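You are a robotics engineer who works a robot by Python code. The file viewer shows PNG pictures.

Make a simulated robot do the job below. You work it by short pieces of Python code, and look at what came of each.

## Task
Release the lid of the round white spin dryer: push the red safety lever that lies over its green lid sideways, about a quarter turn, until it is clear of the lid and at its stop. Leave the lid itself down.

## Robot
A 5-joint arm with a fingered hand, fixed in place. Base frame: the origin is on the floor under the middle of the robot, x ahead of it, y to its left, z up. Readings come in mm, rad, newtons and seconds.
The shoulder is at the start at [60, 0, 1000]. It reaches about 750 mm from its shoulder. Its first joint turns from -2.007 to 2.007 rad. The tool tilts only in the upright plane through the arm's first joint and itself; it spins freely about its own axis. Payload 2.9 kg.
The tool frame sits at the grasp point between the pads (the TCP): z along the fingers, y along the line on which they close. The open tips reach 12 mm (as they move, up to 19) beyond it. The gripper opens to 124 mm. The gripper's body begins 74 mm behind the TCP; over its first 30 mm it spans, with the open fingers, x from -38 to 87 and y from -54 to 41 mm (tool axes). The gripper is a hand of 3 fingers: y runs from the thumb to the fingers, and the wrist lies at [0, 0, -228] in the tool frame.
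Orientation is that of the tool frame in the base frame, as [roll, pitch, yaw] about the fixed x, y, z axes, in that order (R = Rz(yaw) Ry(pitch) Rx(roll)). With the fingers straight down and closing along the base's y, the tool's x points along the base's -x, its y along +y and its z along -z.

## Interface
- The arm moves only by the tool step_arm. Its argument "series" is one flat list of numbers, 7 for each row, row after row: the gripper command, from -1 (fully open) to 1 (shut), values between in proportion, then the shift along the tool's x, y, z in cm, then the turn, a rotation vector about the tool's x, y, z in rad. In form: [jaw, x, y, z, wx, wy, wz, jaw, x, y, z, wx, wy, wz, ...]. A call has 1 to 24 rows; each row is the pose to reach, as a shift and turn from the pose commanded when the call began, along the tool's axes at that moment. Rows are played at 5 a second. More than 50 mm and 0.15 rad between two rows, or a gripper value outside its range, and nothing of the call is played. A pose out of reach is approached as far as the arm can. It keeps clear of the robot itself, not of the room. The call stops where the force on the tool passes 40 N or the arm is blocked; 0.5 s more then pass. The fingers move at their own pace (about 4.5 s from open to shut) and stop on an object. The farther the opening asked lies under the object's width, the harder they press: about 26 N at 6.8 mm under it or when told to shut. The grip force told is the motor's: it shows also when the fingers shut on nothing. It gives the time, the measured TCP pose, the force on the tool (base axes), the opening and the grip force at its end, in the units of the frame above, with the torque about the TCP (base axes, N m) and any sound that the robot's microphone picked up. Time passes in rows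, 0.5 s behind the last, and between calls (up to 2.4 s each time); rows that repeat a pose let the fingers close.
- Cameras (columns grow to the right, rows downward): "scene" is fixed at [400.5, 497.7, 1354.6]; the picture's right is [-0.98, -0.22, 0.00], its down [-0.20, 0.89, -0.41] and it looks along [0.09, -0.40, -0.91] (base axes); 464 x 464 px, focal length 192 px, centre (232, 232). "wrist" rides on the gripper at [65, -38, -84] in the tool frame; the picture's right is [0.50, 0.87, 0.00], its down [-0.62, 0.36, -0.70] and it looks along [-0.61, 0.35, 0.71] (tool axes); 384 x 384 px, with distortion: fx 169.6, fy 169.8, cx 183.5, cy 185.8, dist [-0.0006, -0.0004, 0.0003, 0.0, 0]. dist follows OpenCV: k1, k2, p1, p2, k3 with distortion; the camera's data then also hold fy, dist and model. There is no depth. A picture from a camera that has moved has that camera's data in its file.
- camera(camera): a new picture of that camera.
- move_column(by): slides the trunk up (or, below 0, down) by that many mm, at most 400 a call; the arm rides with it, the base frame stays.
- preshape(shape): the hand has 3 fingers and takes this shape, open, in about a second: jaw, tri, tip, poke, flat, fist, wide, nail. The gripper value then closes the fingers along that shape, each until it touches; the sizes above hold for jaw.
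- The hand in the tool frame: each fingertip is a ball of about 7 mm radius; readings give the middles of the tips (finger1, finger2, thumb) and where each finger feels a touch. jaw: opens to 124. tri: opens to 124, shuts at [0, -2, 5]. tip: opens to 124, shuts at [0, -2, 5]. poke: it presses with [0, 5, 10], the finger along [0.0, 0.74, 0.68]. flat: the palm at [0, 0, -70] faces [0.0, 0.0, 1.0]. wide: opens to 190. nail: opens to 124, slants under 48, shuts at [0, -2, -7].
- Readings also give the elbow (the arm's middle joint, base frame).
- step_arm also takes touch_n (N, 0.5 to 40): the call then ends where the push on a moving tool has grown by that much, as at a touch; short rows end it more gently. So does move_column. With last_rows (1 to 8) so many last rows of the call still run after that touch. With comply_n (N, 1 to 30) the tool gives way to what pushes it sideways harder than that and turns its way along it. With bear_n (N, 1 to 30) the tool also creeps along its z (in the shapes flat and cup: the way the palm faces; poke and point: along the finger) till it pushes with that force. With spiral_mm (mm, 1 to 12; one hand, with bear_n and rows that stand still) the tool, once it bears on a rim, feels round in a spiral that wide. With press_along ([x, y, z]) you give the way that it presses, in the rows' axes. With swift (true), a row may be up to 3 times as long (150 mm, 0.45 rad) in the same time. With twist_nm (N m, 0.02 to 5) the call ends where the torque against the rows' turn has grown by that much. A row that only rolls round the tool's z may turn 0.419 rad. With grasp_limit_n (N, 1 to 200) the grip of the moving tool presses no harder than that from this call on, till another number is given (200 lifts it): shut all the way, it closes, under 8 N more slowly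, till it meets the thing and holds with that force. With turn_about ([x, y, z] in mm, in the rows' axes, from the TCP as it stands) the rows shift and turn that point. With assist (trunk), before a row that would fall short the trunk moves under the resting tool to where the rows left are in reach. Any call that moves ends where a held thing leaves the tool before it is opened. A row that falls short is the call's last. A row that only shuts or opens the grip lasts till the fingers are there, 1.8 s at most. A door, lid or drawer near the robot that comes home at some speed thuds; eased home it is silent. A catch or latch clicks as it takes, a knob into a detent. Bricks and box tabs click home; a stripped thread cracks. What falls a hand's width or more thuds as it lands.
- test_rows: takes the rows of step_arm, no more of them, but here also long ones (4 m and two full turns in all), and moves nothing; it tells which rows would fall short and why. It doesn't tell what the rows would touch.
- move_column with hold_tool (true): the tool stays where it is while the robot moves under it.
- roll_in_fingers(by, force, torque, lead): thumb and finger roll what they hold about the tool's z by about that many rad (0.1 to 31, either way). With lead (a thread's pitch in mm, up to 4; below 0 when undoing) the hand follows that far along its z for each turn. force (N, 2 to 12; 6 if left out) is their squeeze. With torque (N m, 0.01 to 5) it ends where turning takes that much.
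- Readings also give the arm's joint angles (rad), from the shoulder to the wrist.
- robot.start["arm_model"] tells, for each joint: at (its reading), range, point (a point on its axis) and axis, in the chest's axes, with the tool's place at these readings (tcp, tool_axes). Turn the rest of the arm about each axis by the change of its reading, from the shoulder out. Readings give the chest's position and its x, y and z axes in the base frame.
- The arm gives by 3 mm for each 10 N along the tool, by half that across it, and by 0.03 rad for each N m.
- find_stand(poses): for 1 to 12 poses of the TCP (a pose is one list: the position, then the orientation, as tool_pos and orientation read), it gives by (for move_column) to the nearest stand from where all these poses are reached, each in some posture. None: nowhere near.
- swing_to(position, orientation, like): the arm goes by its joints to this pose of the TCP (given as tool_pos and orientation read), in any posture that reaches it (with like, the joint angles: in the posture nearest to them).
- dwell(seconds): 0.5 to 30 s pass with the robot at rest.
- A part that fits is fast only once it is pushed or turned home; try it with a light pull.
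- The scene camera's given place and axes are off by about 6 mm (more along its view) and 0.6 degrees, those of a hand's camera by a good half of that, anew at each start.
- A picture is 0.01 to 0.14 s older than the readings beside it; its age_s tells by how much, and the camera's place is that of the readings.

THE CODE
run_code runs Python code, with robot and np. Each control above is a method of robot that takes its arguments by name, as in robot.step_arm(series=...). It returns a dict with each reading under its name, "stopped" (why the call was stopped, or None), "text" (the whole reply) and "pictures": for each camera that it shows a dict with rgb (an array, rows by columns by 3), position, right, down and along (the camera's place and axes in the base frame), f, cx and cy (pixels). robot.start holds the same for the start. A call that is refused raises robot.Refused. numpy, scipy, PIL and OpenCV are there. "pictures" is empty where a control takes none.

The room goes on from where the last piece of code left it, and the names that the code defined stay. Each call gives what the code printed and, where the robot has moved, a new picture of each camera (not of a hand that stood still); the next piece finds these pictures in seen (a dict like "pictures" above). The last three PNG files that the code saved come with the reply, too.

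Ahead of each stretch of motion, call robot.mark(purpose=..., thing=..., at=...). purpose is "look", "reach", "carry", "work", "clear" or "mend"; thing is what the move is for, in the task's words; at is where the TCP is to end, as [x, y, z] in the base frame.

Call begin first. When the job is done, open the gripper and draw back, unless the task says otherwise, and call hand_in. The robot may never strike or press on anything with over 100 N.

Request:
begin()

```text
The code runs in /workdir/runs/start0.
clock: 0.0
tool_pos: [280.6, 214.9, 904.2]
orientation: [-3.14, 0.002, -3.141]
wrist_force: [-1.1, 0.3, -0.6]
wrist_torque: [0.0, -0.05, 0.02]
gripper_width: 124.0
grasp_force: 0.0
shape: jaw
fingertips: [[59.5, 33.7, 5.6], [-58.8, 34.2, 5.3], [0.0, -69.2, 4.9]]
joint angles: [-0.771, 0.314, 0.0, 2.037, 0.0, 0.791, -0.801]
elbow: [145.7, 84.1, 1267.2]
trunk travel left (down, up): [-541.0, 449.0]
chest position: [-1.0, 1.9, 999.4]
chest axes: [[1.0, 0.0002, 0.0], [-0.0002, 1.0, -0.0019], [0.0, 0.0019, 1.0]]
at 0 s; pictures: scene, wrist
```

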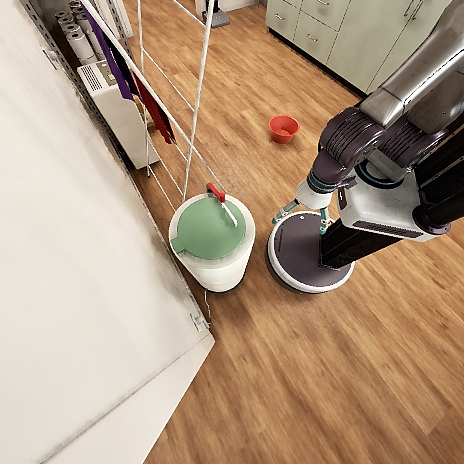

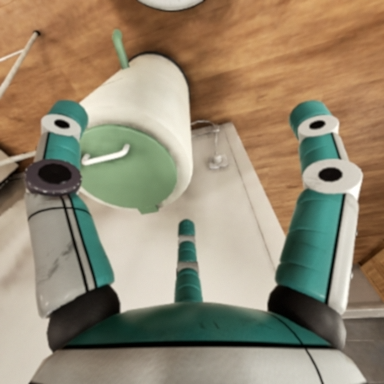

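```python
from PIL import Image
import cv2
s=robot.start
print({k:v for k,v in s.items() if k not in('pictures','text')})
for k,p in s['pictures'].items():
    print(k,{a:b for a,b in p.items() if a!='rgb'})
def crop(p,box,sc,name):
    im=Image.fromarray(p['rgb']).crop(box)
    im=im.resize((im.width*sc,im.height*sc),Image.BICUBIC); im.save(name)
crop(s['pictures']['scene'],(150,160,290,300),7,'a.png')
crop(s['pictures']['wrist'],(20,20,240,240),4,'b.png')
```

```text
{'stopped': None, 'clock': 0.0, 'tool_pos': [280.6, 214.9, 904.2], 'orientation': [-3.14, 0.002, -3.141], 'wrist_force': [-1.1, 0.3, -0.6], 'wrist_torque': [0.0, -0.05, 0.02], 'gripper_width': 124.0, 'grasp_force': 0.0, 'shape': 'jaw', 'fingertips': [[59.5, 33.7, 5.6], [-58.8, 34.2, 5.3], [0.0, -69.2, 4.9]], 'joint angles': [-0.771, 0.314, 0.0, 2.037, 0.0, 0.791, -0.801], 'elbow': [145.7, 84.1, 1267.2], 'trunk travel left (down, up)': [-541.0, 449.0], 'chest position': [-1.0, 1.9, 999.4], 'chest axes': [[1.0, 0.0002, 0.0], [-0.0002, 1.0, -0.0019], [0.0, 0.0019, 1.0]], 'arm_model': {'at': [-0.77074, 0.31398, 0.0, 2.03662, 0.0, 0.79046, -0.80041], 'range': [[-1.95477, 1.95477], [-0.31416, 2.70526], [0.0, 0.0], [0.03491, 2.56563], [0.0, 0.0], [-2.00713, 2.00713], [-3.00197, 3.00197]], 'point': [[60.0, -1.7, -99.9], [60.0, -1.9, 0.1], [79.5, 16.9, 84.0], [147.6, 82.6, 269.5], [201.1, 134.7, 242.2], [279.6, 211.1, 134.2], [279.7, 211.2, 64.2]], 'axis': [[0.0, 0.0019, -1.0], [-0.6966, 0.7174, 0.0014], [0.0, 0.0, 0.0], [-0.6966, 0.7174, 0.0014], [0.0, 0.0, 0.0], [-0.6966, 0.7174, 0.0014], [0.0004, 0.0023, -1.0]], 'slides': [False, False, False, False, False, False, False], 'tcp': [279.7, 211.6, -94.0], 'tool_axes': [[-1.0, -0.0002, -0.0004], [-0.0002, 1.0, 0.0023], [0.0004, 0.0023, -1.0]]}}
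scene {'position': array([ 400.5,  497.7, 1354.6]), 'right': array([-0.9753, -0.2207,  0.    ]), 'down': array([-0.2015,  0.8907, -0.4075]), 'along': array([ 0.0899, -0.3975, -0.9132]), 'f': 192.1, 'cx': 232.0, 'cy': 232.0, 'age_s': 0.034}
wrist {'position': array([214.1, 176.4, 989.4]), 'right': array([-0.5003,  0.8658, -0.0024]), 'down': array([0.6157, 0.3577, 0.7021]), 'along': array([ 0.6088,  0.3498, -0.712 ]), 'f': 169.6, 'cx': 183.5, 'cy': 185.8, 'fy': 169.8, 'dist': array([-0.0006, -0.0004,  0.0003,  0.    ,  0.    ]), 'model': 'radial', 'age_s': 0.046}
at 0 s; pictures: a.png, b.png
```

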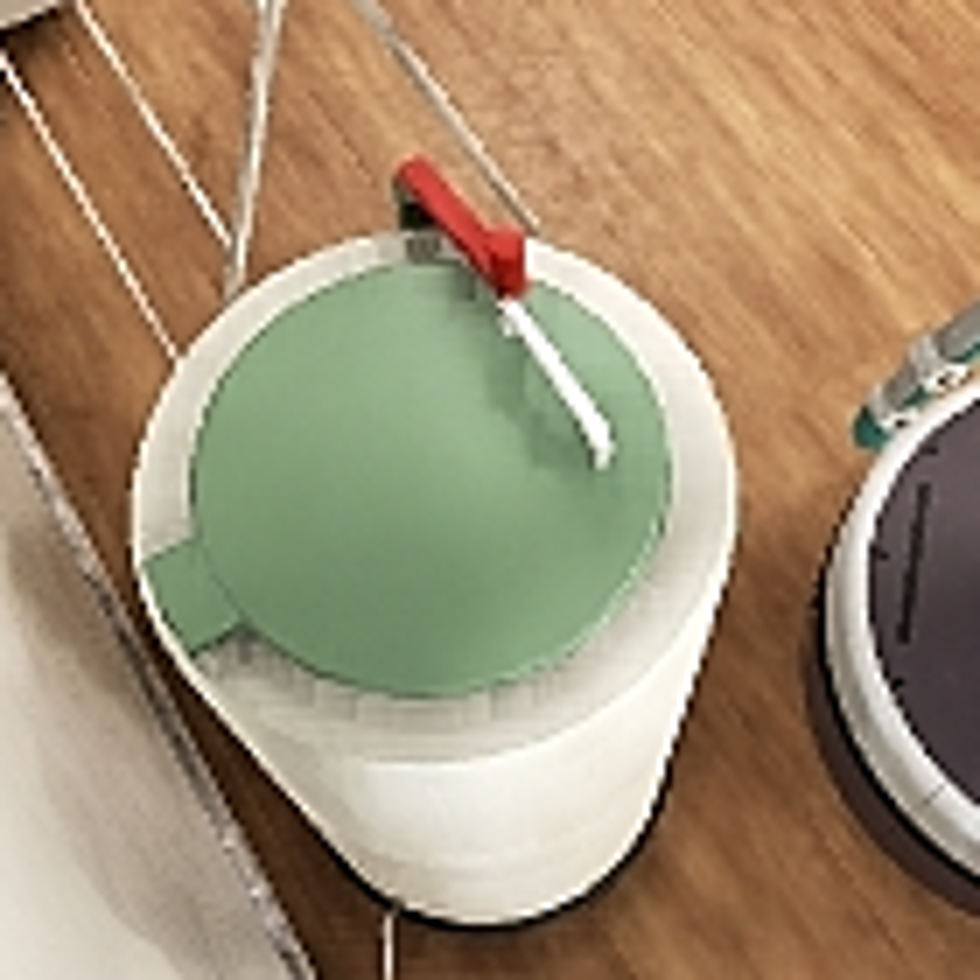

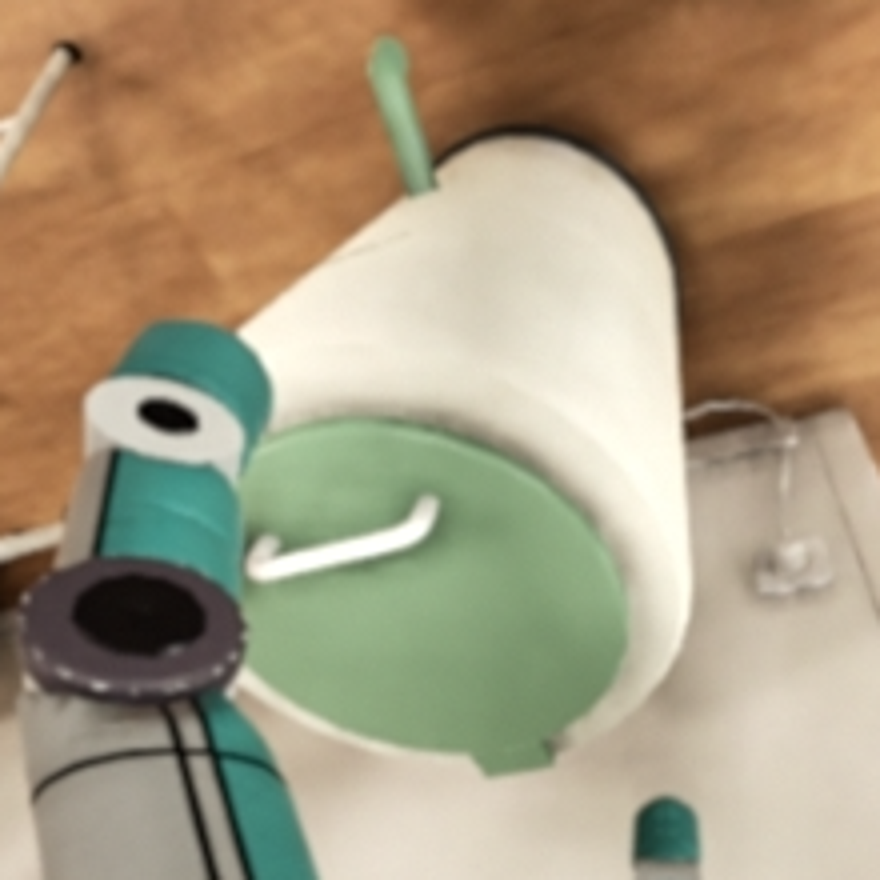

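```python
def ray(p,u,v):
    d=p['right']*(u-p['cx'])/p['f']+p['down']*(v-p['cy'])/p.get('fy',p['f'])+p['along']
    return np.array(p['position'],float),d/np.linalg.norm(d)
def tri(*rs):
    A=np.zeros((3,3));b=np.zeros(3)
    for o,d in rs:
        M=np.eye(3)-np.outer(d,d);A+=M;b+=M@o
    x=np.linalg.solve(A,b)
    return x.round(1),[round(float(np.linalg.norm(np.cross(x-o,d))),1) for o,d in rs]
def atz(r,z):
    o,d=r;return o+d*(z-o[2])/d[2]
def proj(p,X):
    d=np.array(X,float)-p['position'];z=d@p['along']
    return np.array([p['cx']+p['f']*(d@p['right'])/z,p['cy']+p.get('fy',p['f'])*(d@p['down'])/z])
S=s['pictures']['scene'];W=s['pictures']['wrist']
rs=lambda u,v:ray(S,u/7+150-.5,v/7+160-.5)
rw=lambda u,v:ray(W,u/4+20-.5,v/4+20-.5)
for n,a,b in [('foot1',(600,462),(430,503)),('top1',(603,440),(415,535)),('top2',(510,305),(258,570)),('foot2',(508,328),(268,545)),('h1',(143,567),(490,775)),('h2',(193,655),(553,765))]:
    print(n,tri(rs(*a),rw(*b)))
crop(S,(195,172,245,232),18,'a.png')
crop(S,(60,0,360,330),3,'b.png')
```

```text
foot1 (array([461. , 163.7, 649.4]), [4.5, 4.5])
top1 (array([460.2, 164.3, 681.5]), [3.3, 3.3])
top2 (array([532.1,  91.3, 679.2]), [5.8, 5.8])
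foot2 (array([535.7,  88.4, 651.3]), [3.9, 3.9])
h1 (array([697.6, 285. , 646.3]), [6.1, 6.1])
h2 (array([653.6, 326.3, 647.7]), [3.9, 3.9])
at 0 s; pictures: a.png, b.png
```

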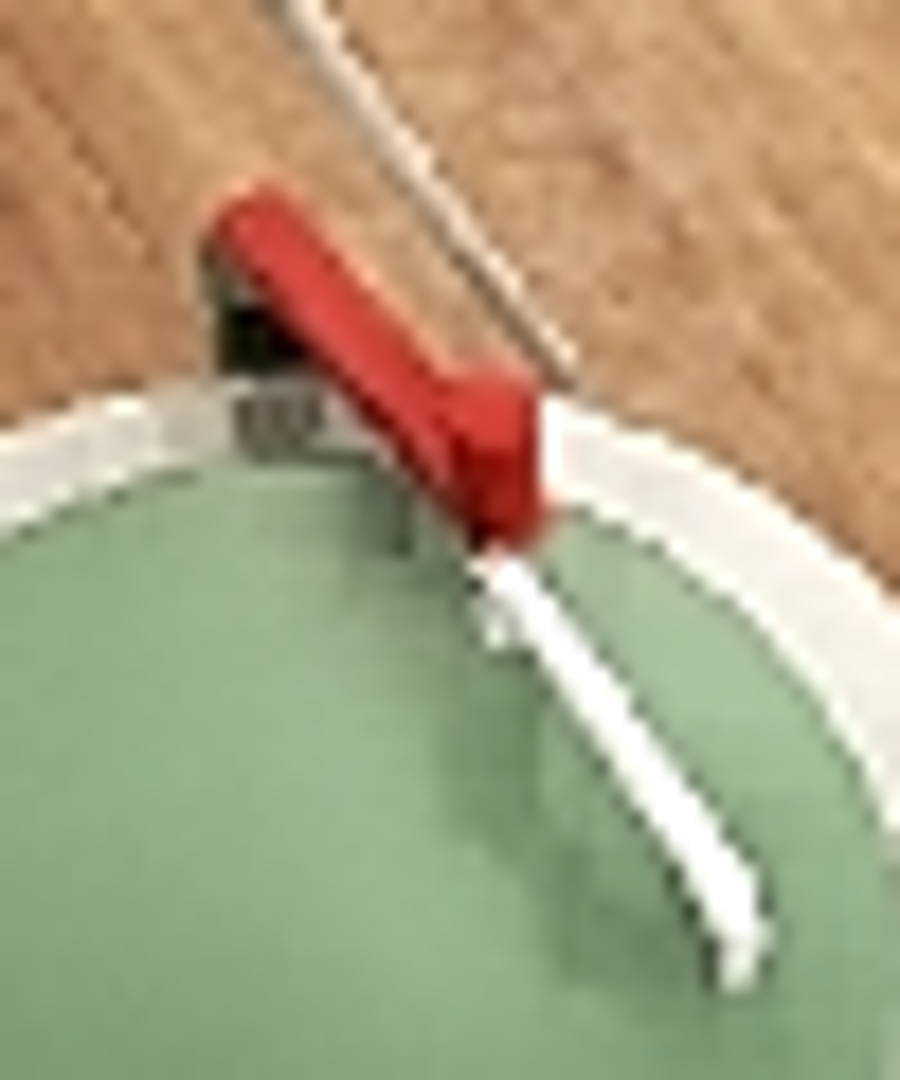

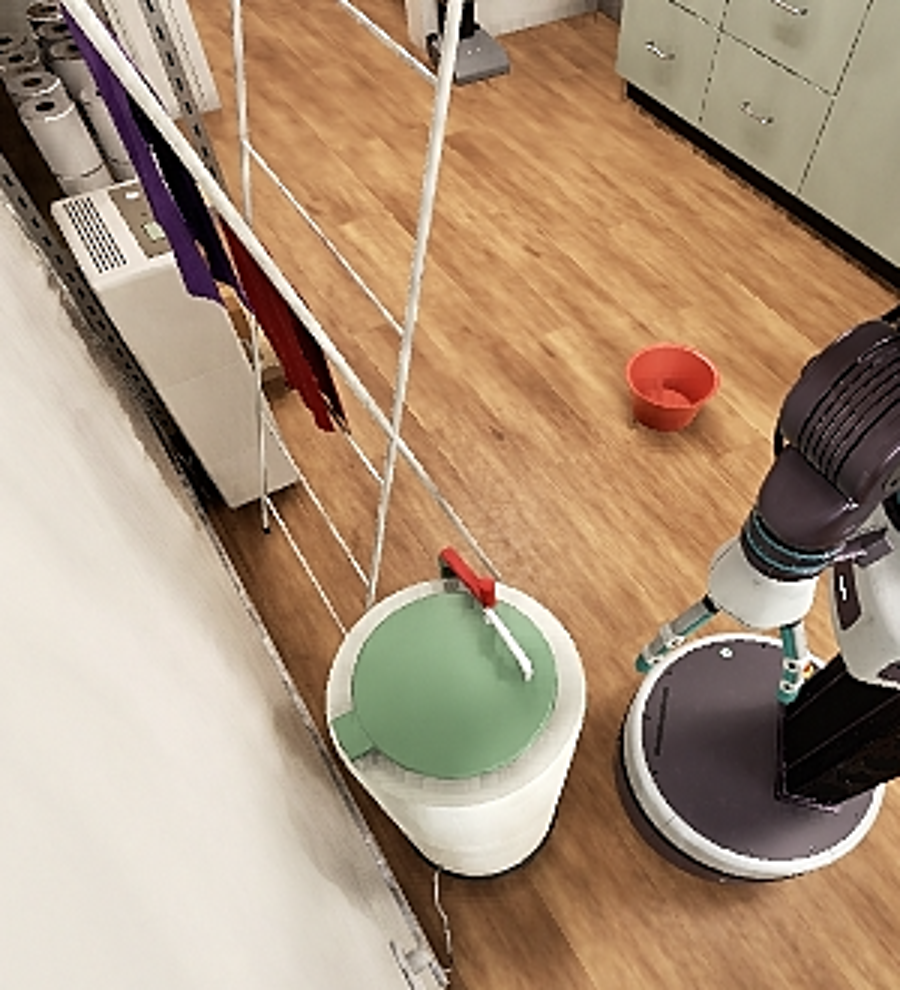

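```python
pts=[(190,490),(215,395),(280,315),(400,265),(560,290),(640,375),(672,480),(640,590),(540,672),(420,697),(300,665),(235,610)]
P=np.array([atz(rs(*p),648) for p in pts])
def fitc(P):
    A=np.c_[2*P[:,:2],np.ones(len(P))];x=np.linalg.lstsq(A,(P[:,:2]**2).sum(1),rcond=None)[0]
    r=np.sqrt(x[2]+x[0]**2+x[1]**2);return x[:2],r,np.linalg.norm(P[:,:2]-x[:2],axis=1)-r
print(fitc(P))
pts=[(132,500),(170,370),(250,285),(370,235),(560,245),(680,340),(738,500),(680,660),(560,735),(420,763)]
print(fitc(np.array([atz(rs(*p),630) for p in pts])))
r2=lambda u,v:ray(S,u/18+195-.5,v/18+172-.5)
for z in (630,650,670,690,710,730):
    print(z,[ (n,atz(r2(*p),z)[:2].round()) for n,p in [('pivot',(255,225)),('postbot',(265,370)),('knobtop',(492,410)),('knobbot',(503,520)),('patch',(278,425))]])
```

```text
(array([558.77136142, 181.90495004]), np.float64(140.20712885006625), array([ 0.32511717, -0.45065661,  1.32412168,  0.85184659,  0.79918746,
       -4.07431543, -0.25733967,  2.77946921,  1.12591035, -0.26243066,
       -1.07540232, -1.19872645]))
(array([560.13958231, 178.6093411 ]), np.float64(179.0097670005646), array([ 0.1275682 ,  1.72154677,  1.74391661, -1.52817356, -0.24545967,
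       -3.83787934,  2.16441819,  5.58182405, -2.21244136, -3.73266921]))
630 [('pivot', array([632., -32.])), ('postbot', array([617.,  11.])), ('knobtop', array([558.,  10.])), ('knobbot', array([547.,  41.])), ('patch', array([609.,  26.]))]
650 [('pivot', array([625., -17.])), ('postbot', array([611.,  24.])), ('knobtop', array([554.,  24.])), ('knobbot', array([543.,  54.])), ('patch', array([604.,  39.]))]
670 [('pivot', array([619.,  -3.])), ('postbot', array([605.,  38.])), ('knobtop', array([549.,  37.])), ('knobbot', array([539.,  66.])), ('patch', array([598.,  52.]))]
690 [('pivot', array([612.,  12.])), ('postbot', array([599.,  51.])), ('knobtop', array([545.,  50.])), ('knobbot', array([535.,  79.])), ('patch', array([592.,  65.]))]
710 [('pivot', array([606.,  26.])), ('postbot', array([593.,  65.])), ('knobtop', array([541.,  64.])), ('knobbot', array([531.,  92.])), ('patch', array([586.,  78.]))]
730 [('pivot', array([600.,  41.])), ('postbot', array([587.,  78.])), ('knobtop', array([536.,  77.])), ('knobbot', array([527., 104.])), ('patch', array([580.,  91.]))]
at 0 s; pictures: none, as the robot has not moved
```

```python
f=atz(ray(W,37,33),0);print(f,proj(S,f))
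# leg 2 : plane in scene
def plane(p,a,b):
    n=np.cross(ray(p,*a)[1],ray(p,*b)[1]);return n/np.linalg.norm(n)
n2=plane(S,(85,3),(225,190)); n1=plane(S,(211,3),(184,198))
def hit(r,n,o):
    return r[0]+r[1]*((o-r[0])@n)/(r[1]@n)
for uv in [(37,33),(20,58),(0,93)]: print('leg2',hit(ray(W,*uv),n2,S['position']).round())
for uv in [(33,154),(0,163)]: print('leg1',hit(ray(W,*uv),n1,S['position']).round())
print(atz(ray(S,149,176),0))
crop(W,(0,0,130,220),5,'a.png')
```

```text
[ 5.73142131e+02 -3.54503849e+02  1.13686838e-13] [234.37859891 202.80449026]
leg2 [ 571. -351.    7.]
leg2 [ 623. -315.  182.]
leg2 [ 668. -260.  380.]
leg1 [ 819. -137.  446.]
leg1 [ 792. -167.  555.]
[1372.50615071 -460.25611993    0.        ]
at 0 s; pictures: a.png
```

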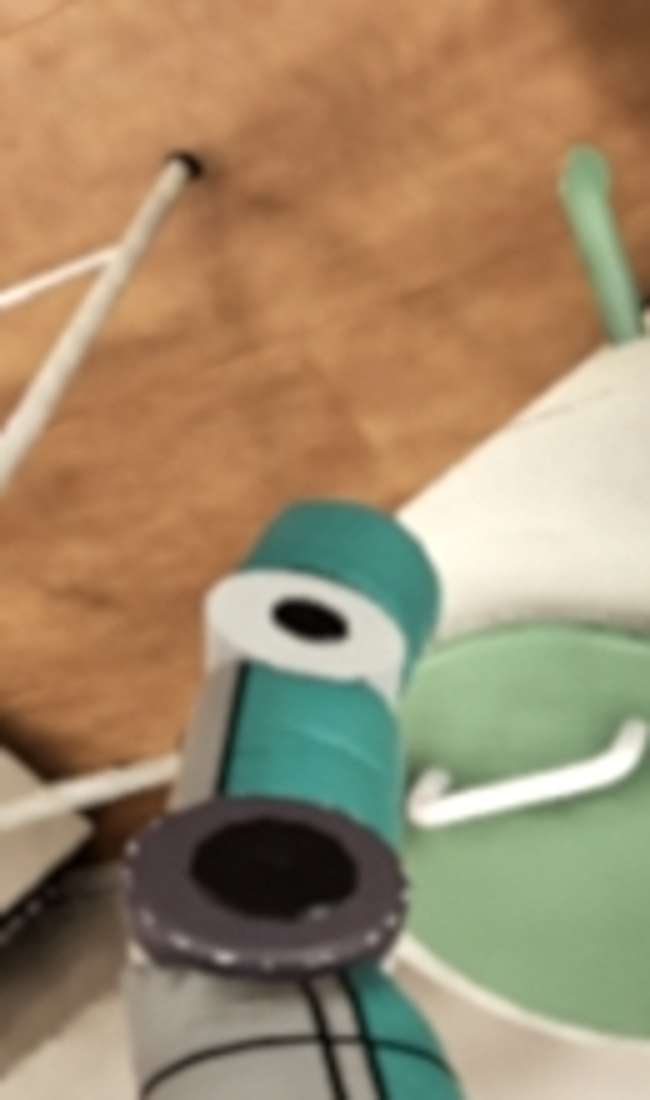

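```python
from scipy.spatial.transform import Rotation as Rot
cmdP=np.array(s['tool_pos']);cmdR=Rot.from_euler('xyz',s['orientation'])
def Rdown(yaw): return Rot.from_euler('xyz',[np.pi,0,np.pi+yaw])
def rows(path):
    out=[]
    for j,p,R in path:
        out+=[float(j),*(cmdR.inv().apply(np.array(p)-cmdP)/10),*((cmdR.inv()*R).as_rotvec())]
    return [float(x) for x in out]
def go(path,**k):
    global cmdP,cmdR
    r=robot.step_arm(series=rows(path),**k)
    if r['stopped']: cmdP=np.array(r['tool_pos']);cmdR=Rot.from_euler('xyz',r['orientation'])
    else: cmdP=np.array(path[-1][1],float);cmdR=path[-1][2]
    print(r['text']);return r
ease=lambda t:t*t*(3-2*t)
tgt=np.array([530,120,815.])
N=16
path=[]
for i in range(1,N+1):
    e=ease(i/N);p=cmdP+(tgt-cmdP)*e
    path.append((1,p,Rdown(0)))
print(robot.test_rows(series=rows(path))['text'])
robot.mark(purpose='reach',thing='red safety lever',at=tgt.tolist())
r=go(path)
```

```text
every row is in reach
fingertips at the last pose, as now bent (base frame): [[470.0, 153.0, 810.0], [588.0, 153.0, 810.0], [529.0, 50.0, 810.0]]
clock: 6.5
tool_pos: [529.7, 119.1, 817.0]
orientation: [-3.14, 0.002, -3.141]
wrist_force: [-0.4, 0.6, 0.3]
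wrist_torque: [0.01, -0.03, 0.04]
gripper_width: 51.1
grasp_force: 0.0
shape: jaw
fingertips: [[12.2, 7.8, 5.8], [-11.4, 7.0, 5.8], [0.5, -58.4, 4.7]]
joint angles: [-0.244, 1.026, 0.0, 1.044, 0.0, 1.072, -1.326]
elbow: [318.4, 64.5, 1123.6]
joints allow a turn about the tool's z of: [4.189, -1.571]
trunk travel left (down, up): [-541.0, 449.0]
chest position: [1.7, 0.7, 999.4]
chest axes: [[1.0, 0.0, -0.0011], [0.0, 1.0, -0.0016], [0.0011, 0.0016, 1.0]]
at 7 s; pictures: scene, wrist
```

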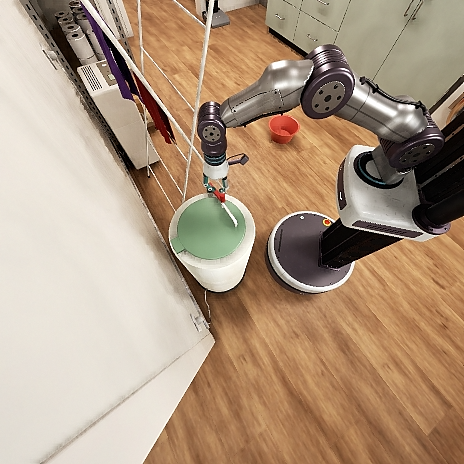

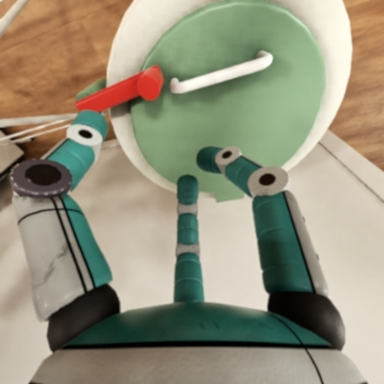

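```python
W1=seen['wrist'];S1=seen['scene']
c=robot.camera(camera='wrist');print(c['text']);W2=c['pictures']['wrist']
print({a:b for a,b in W2.items() if a!='rgb'})
crop(W1,(55,40,205,150),7,'a.png')
crop(W2,(0,0,384,384),3,'b.png')
crop(S1,(170,130,270,250),8,'c.png')
```

```text
taken
{'position': array([463.2,  79.4, 898.2]), 'right': array([-5.010e-01,  8.655e-01, -7.000e-04]), 'down': array([0.6173, 0.3579, 0.7007]), 'along': array([ 0.6067,  0.3506, -0.7135]), 'f': 169.6, 'cx': 183.5, 'cy': 185.8, 'fy': 169.8, 'dist': array([-0.0006, -0.0004,  0.0003,  0.    ,  0.    ]), 'model': 'radial', 'age_s': 0.038}
at 9 s; pictures: a.png, b.png, c.png
```

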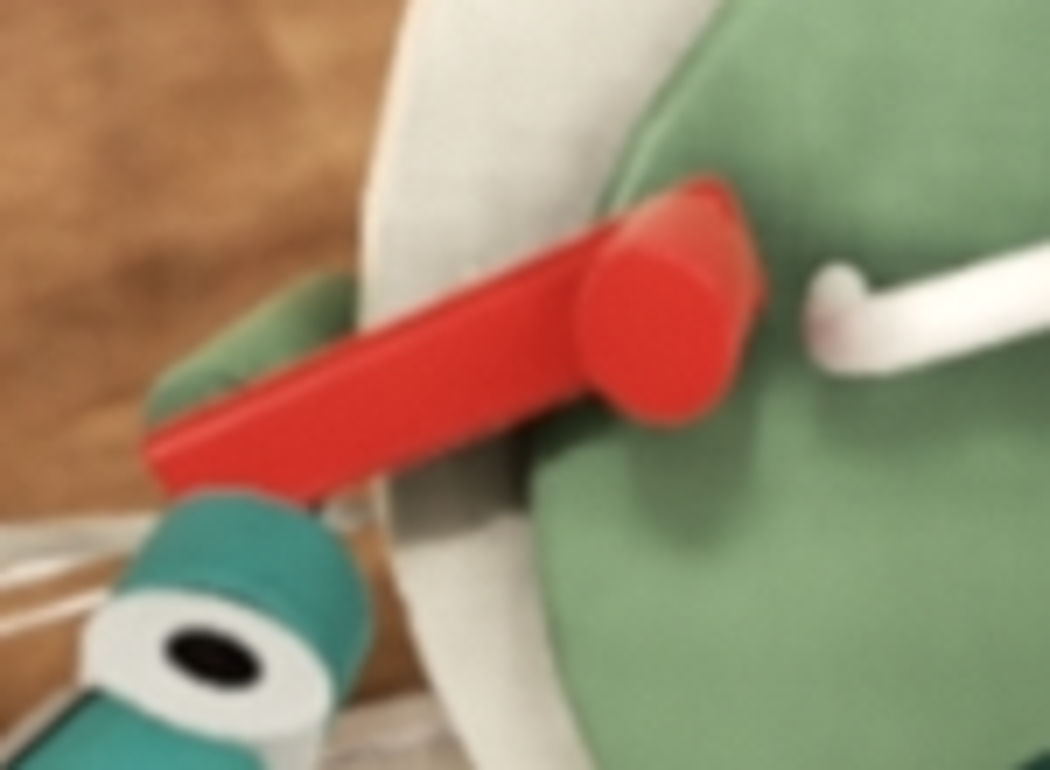

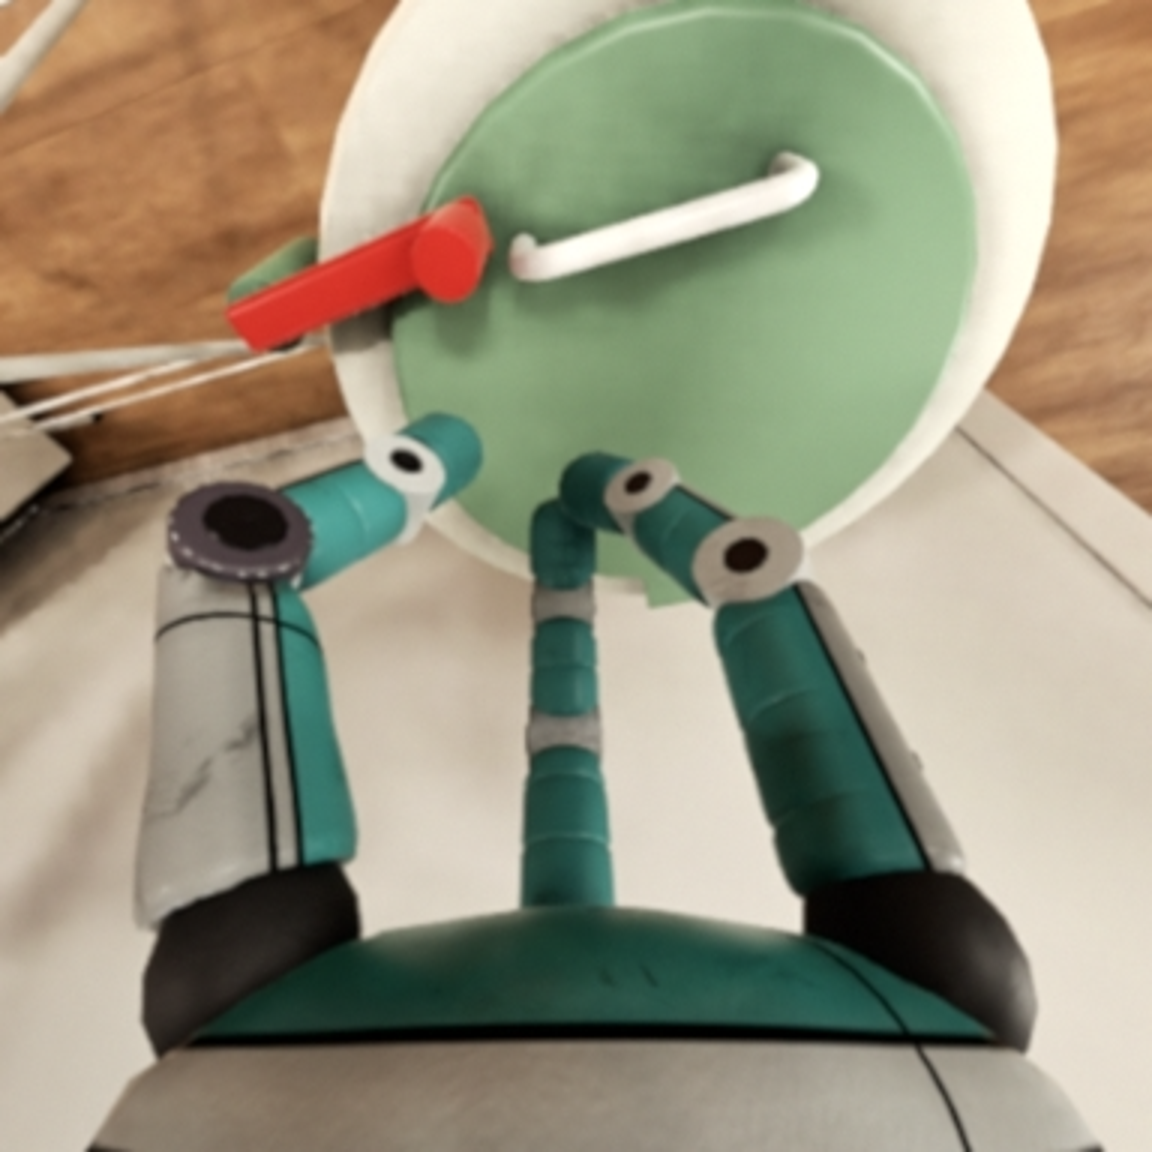

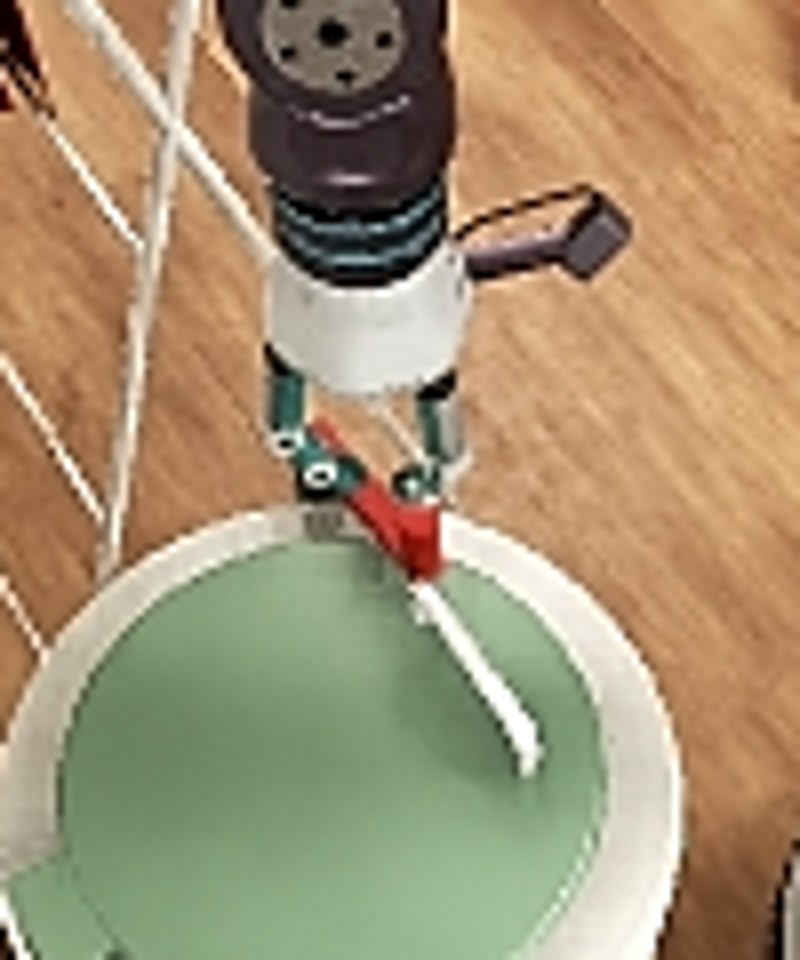

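```python
c=robot.camera(camera='wrist');W3=c['pictures']['wrist']
crop(W3,(65,50,195,130),8,'a.png')
crop(W3,(0,100,384,384),3,'b.png')
w2=lambda u,v:ray(W2,u/3-.5,v/3-.5)
for n,a,b,c_ in [('foot1',(600,462),(430,503),(787,165)),('top1',(603,440),(415,535),(795,187)),('top2',(510,305),(258,570),(530,263)),('foot2',(508,328),(268,545),(524,245)),('h1',(143,567),(490,775),(648,607))]:
    x=tri(rw(*b),w2(*c_));print(n,x,tri(rs(*a),w2(*c_)), (proj(S,x[0])+.5-[150,160])-np.array(a)/7)
print('knobtop',tri(r2(492,410),w2(446,265)))
print('barend',tri(r2(240,205),w2(241,334)))
print('c1',tri(r2(268,183),w2(227,316)))
print('c2',tri(r2(210,225),w2(255,353)))
```

```text
foot1 (array([444.6, 167.2, 666.7]), [0.5, 0.5]) (array([453.2, 167.4, 669.4]), [8.7, 8.7]) [4.31610929 0.72759251]
top1 (array([449.6, 166. , 690.3]), [1.3, 1.3]) (array([455.1, 165.2, 691.6]), [6.0, 6.0]) [2.90411909 0.6865283 ]
top2 (array([513. ,  99.4, 692.6]), [0.7, 0.7]) (array([521.4,  97.9, 697.3]), [9.5, 9.5]) [4.22103815 2.1705456 ]
foot2 (array([513.9,  96.3, 670.7]), [0.5, 0.5]) (array([524.2,  95.7, 668.2]), [9.8, 9.8]) [4.60540744 1.04949   ]
h1 (array([677.9, 285.5, 655.1]), [0.5, 0.5]) (array([689.2, 286.2, 654.3]), [9.0, 9.0]) [4.6226397  1.80862823]
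knobtop (array([529.9,  72.1, 717.6]), [9.0, 9.0])
barend (array([617.9,  -3.1, 665.6]), [8.8, 8.8])
c1 (array([611.9,  -9.1, 667.6]), [9.4, 9.4])
c2 (array([623.9,   3.8, 665.2]), [8.5, 8.5])
at 11 s; pictures: a.png, b.png
```

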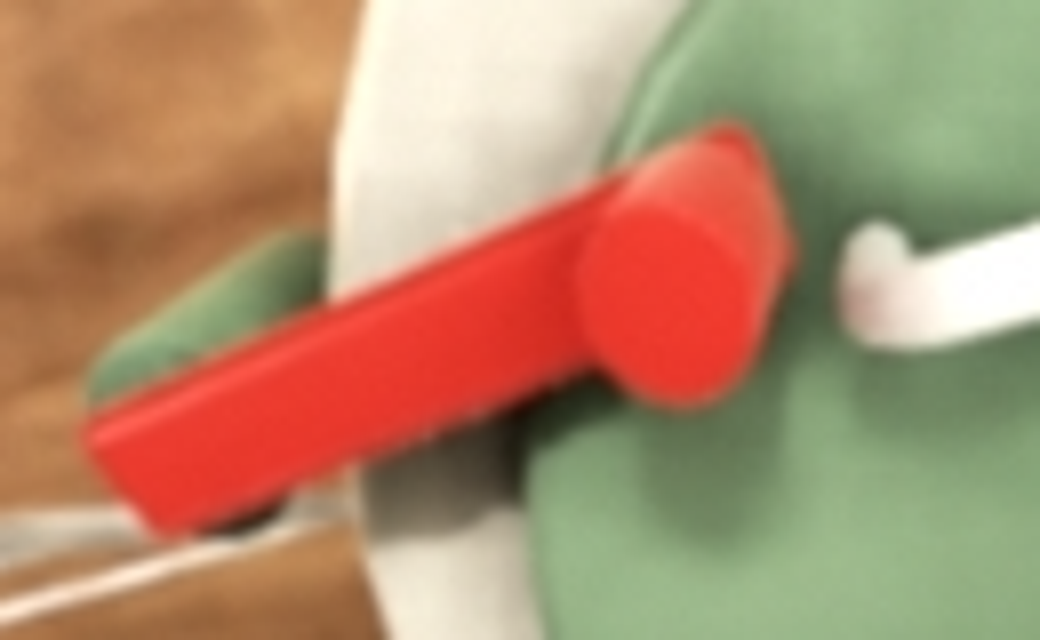

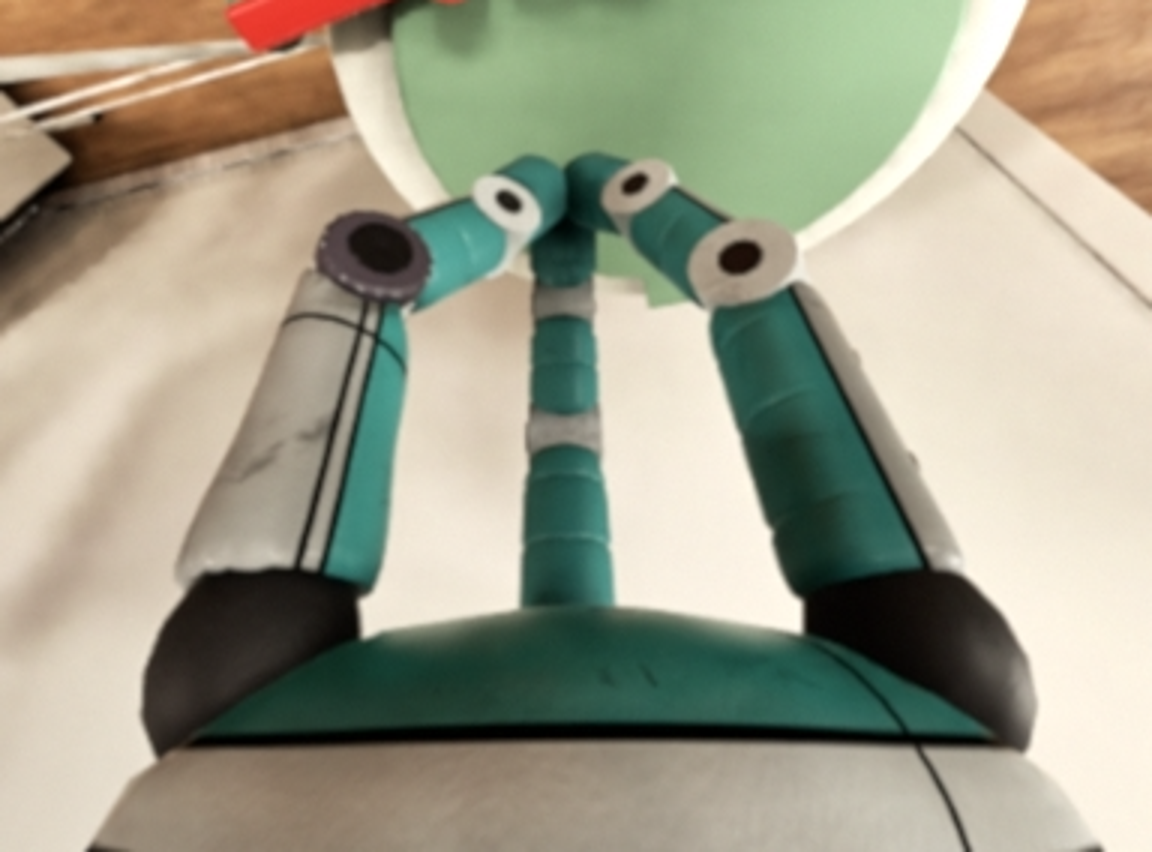

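```python
from PIL import ImageDraw
def over(p,box,sc,pts,name,rad=None):
    im=Image.fromarray(p['rgb']).crop(box);im=im.resize((im.width*sc,im.height*sc),Image.BICUBIC)
    d=ImageDraw.Draw(im)
    for X in pts:
        u=(proj(p,X)+.5-box[:2])*sc
        rr=3 if rad is None else rad*p['f']/((np.array(X)-p['position'])@p['along'])*sc
        d.ellipse([u[0]-rr,u[1]-rr,u[0]+rr,u[1]+rr],outline=(0,0,255),width=2)
    im.save(name)
def tips(r): return Rot.from_euler('xyz',r['orientation']).apply(np.array(r['fingertips']))+r['tool_pos']
over(S,(260,160,360,250),10,tips(s),'a.png',7)
over(W,(20,70,360,260),3,tips(s),'b.png',7)
rr=dict(r);rr['fingertips']=[[6,3,5],[-6,3,5],[0,-7,5]]
over(W3,(130,120,240,220),8,tips(rr),'c.png',7)
```

```text
at 11 s; pictures: a.png, b.png, c.png
```

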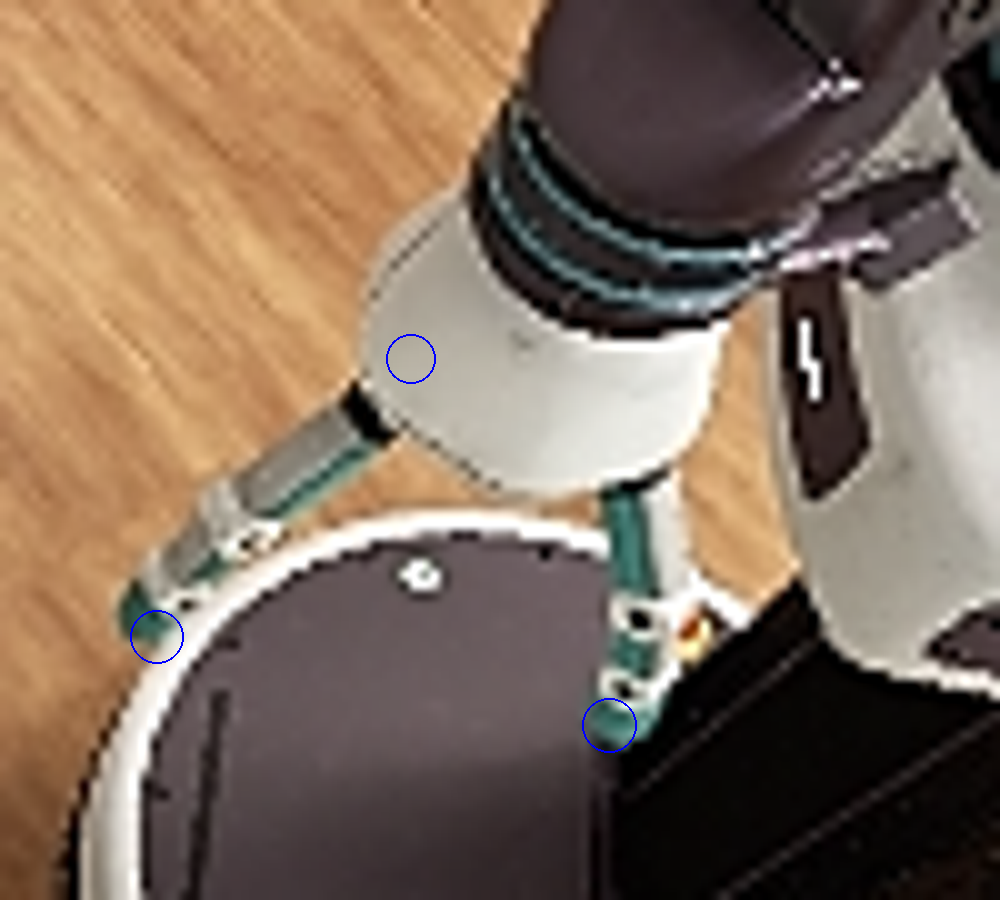

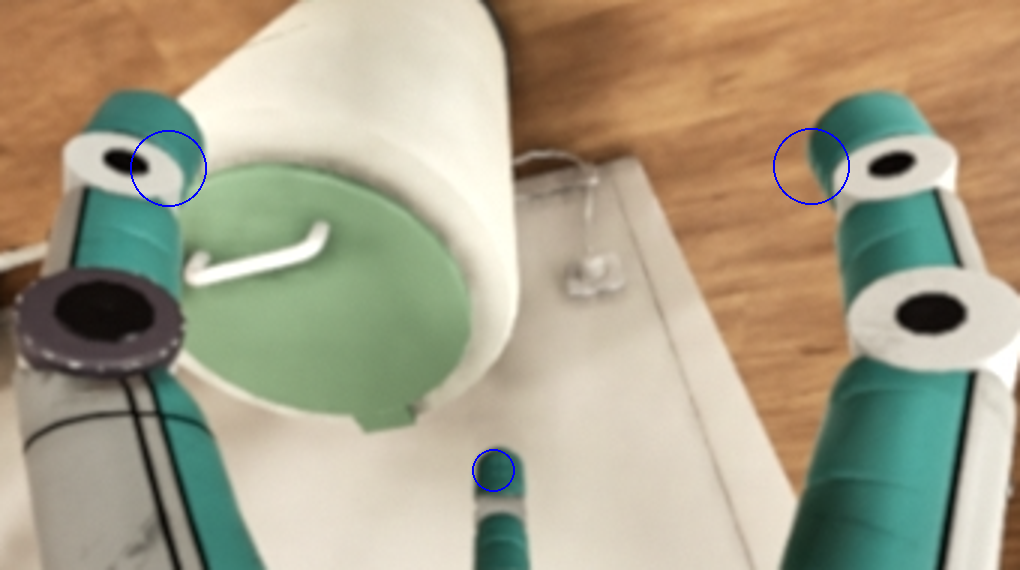

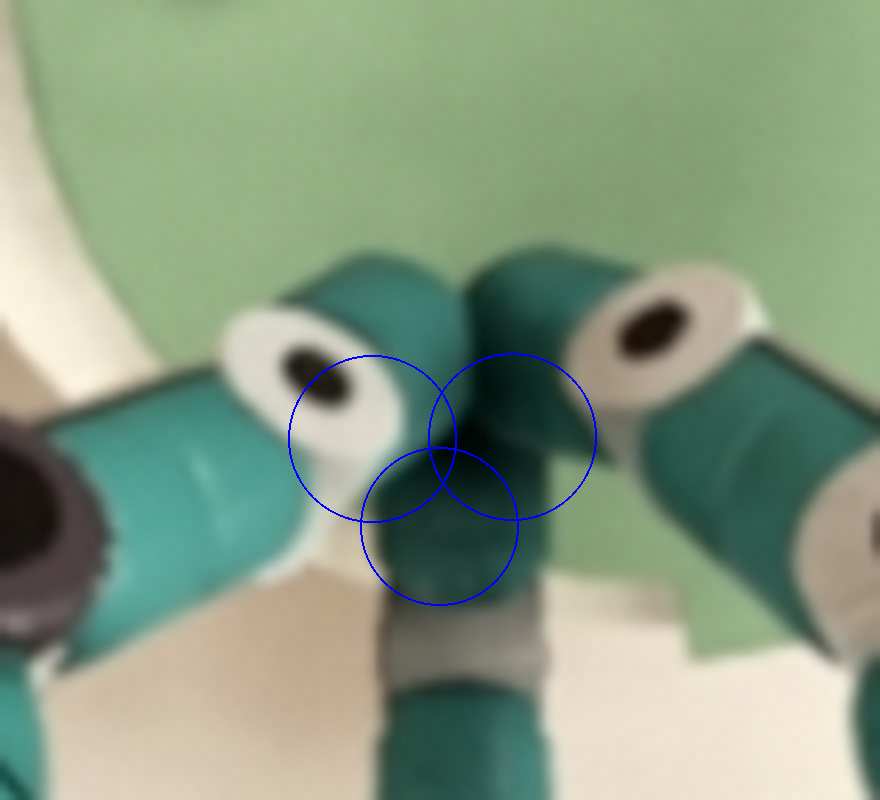

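```python
r3=robot.dwell(seconds=0.5);print(r3['text'])
crop(W,(70,110,240,225),6,'a.png')
crop(W3,(150,0,360,210),5,'b.png')
S3=robot.camera(camera='scene')['pictures']['scene']
over(S3,(185,145,265,235),12,tips(r3),'c.png',7)
```

```text
clock: 13.1
tool_pos: [529.6, 119.1, 816.7]
orientation: [-3.14, 0.002, -3.141]
wrist_force: [-0.1, 0.2, 0.0]
mean force: [-0.19, 0.07, 0.04]
wrist_torque: [0.0, 0.02, 0.01]
gripper_width: 0.4
grasp_force: 3.2
shape: jaw
fingertips: [[5.4, 3.0, 6.2], [-5.2, 2.5, 5.6], [0.1, -5.9, 5.0]]
joint angles: [-0.244, 1.026, 0.0, 1.044, 0.0, 1.072, -1.326]
elbow: [318.4, 64.5, 1123.6]
trunk travel left (down, up): [-541.0, 449.0]
chest position: [1.8, 0.7, 999.4]
chest axes: [[1.0, 0.0, -0.0012], [0.0, 1.0, -0.0016], [0.0012, 0.0016, 1.0]]
at 14 s; pictures: scene, wrist, a.png, b.png, c.png
```

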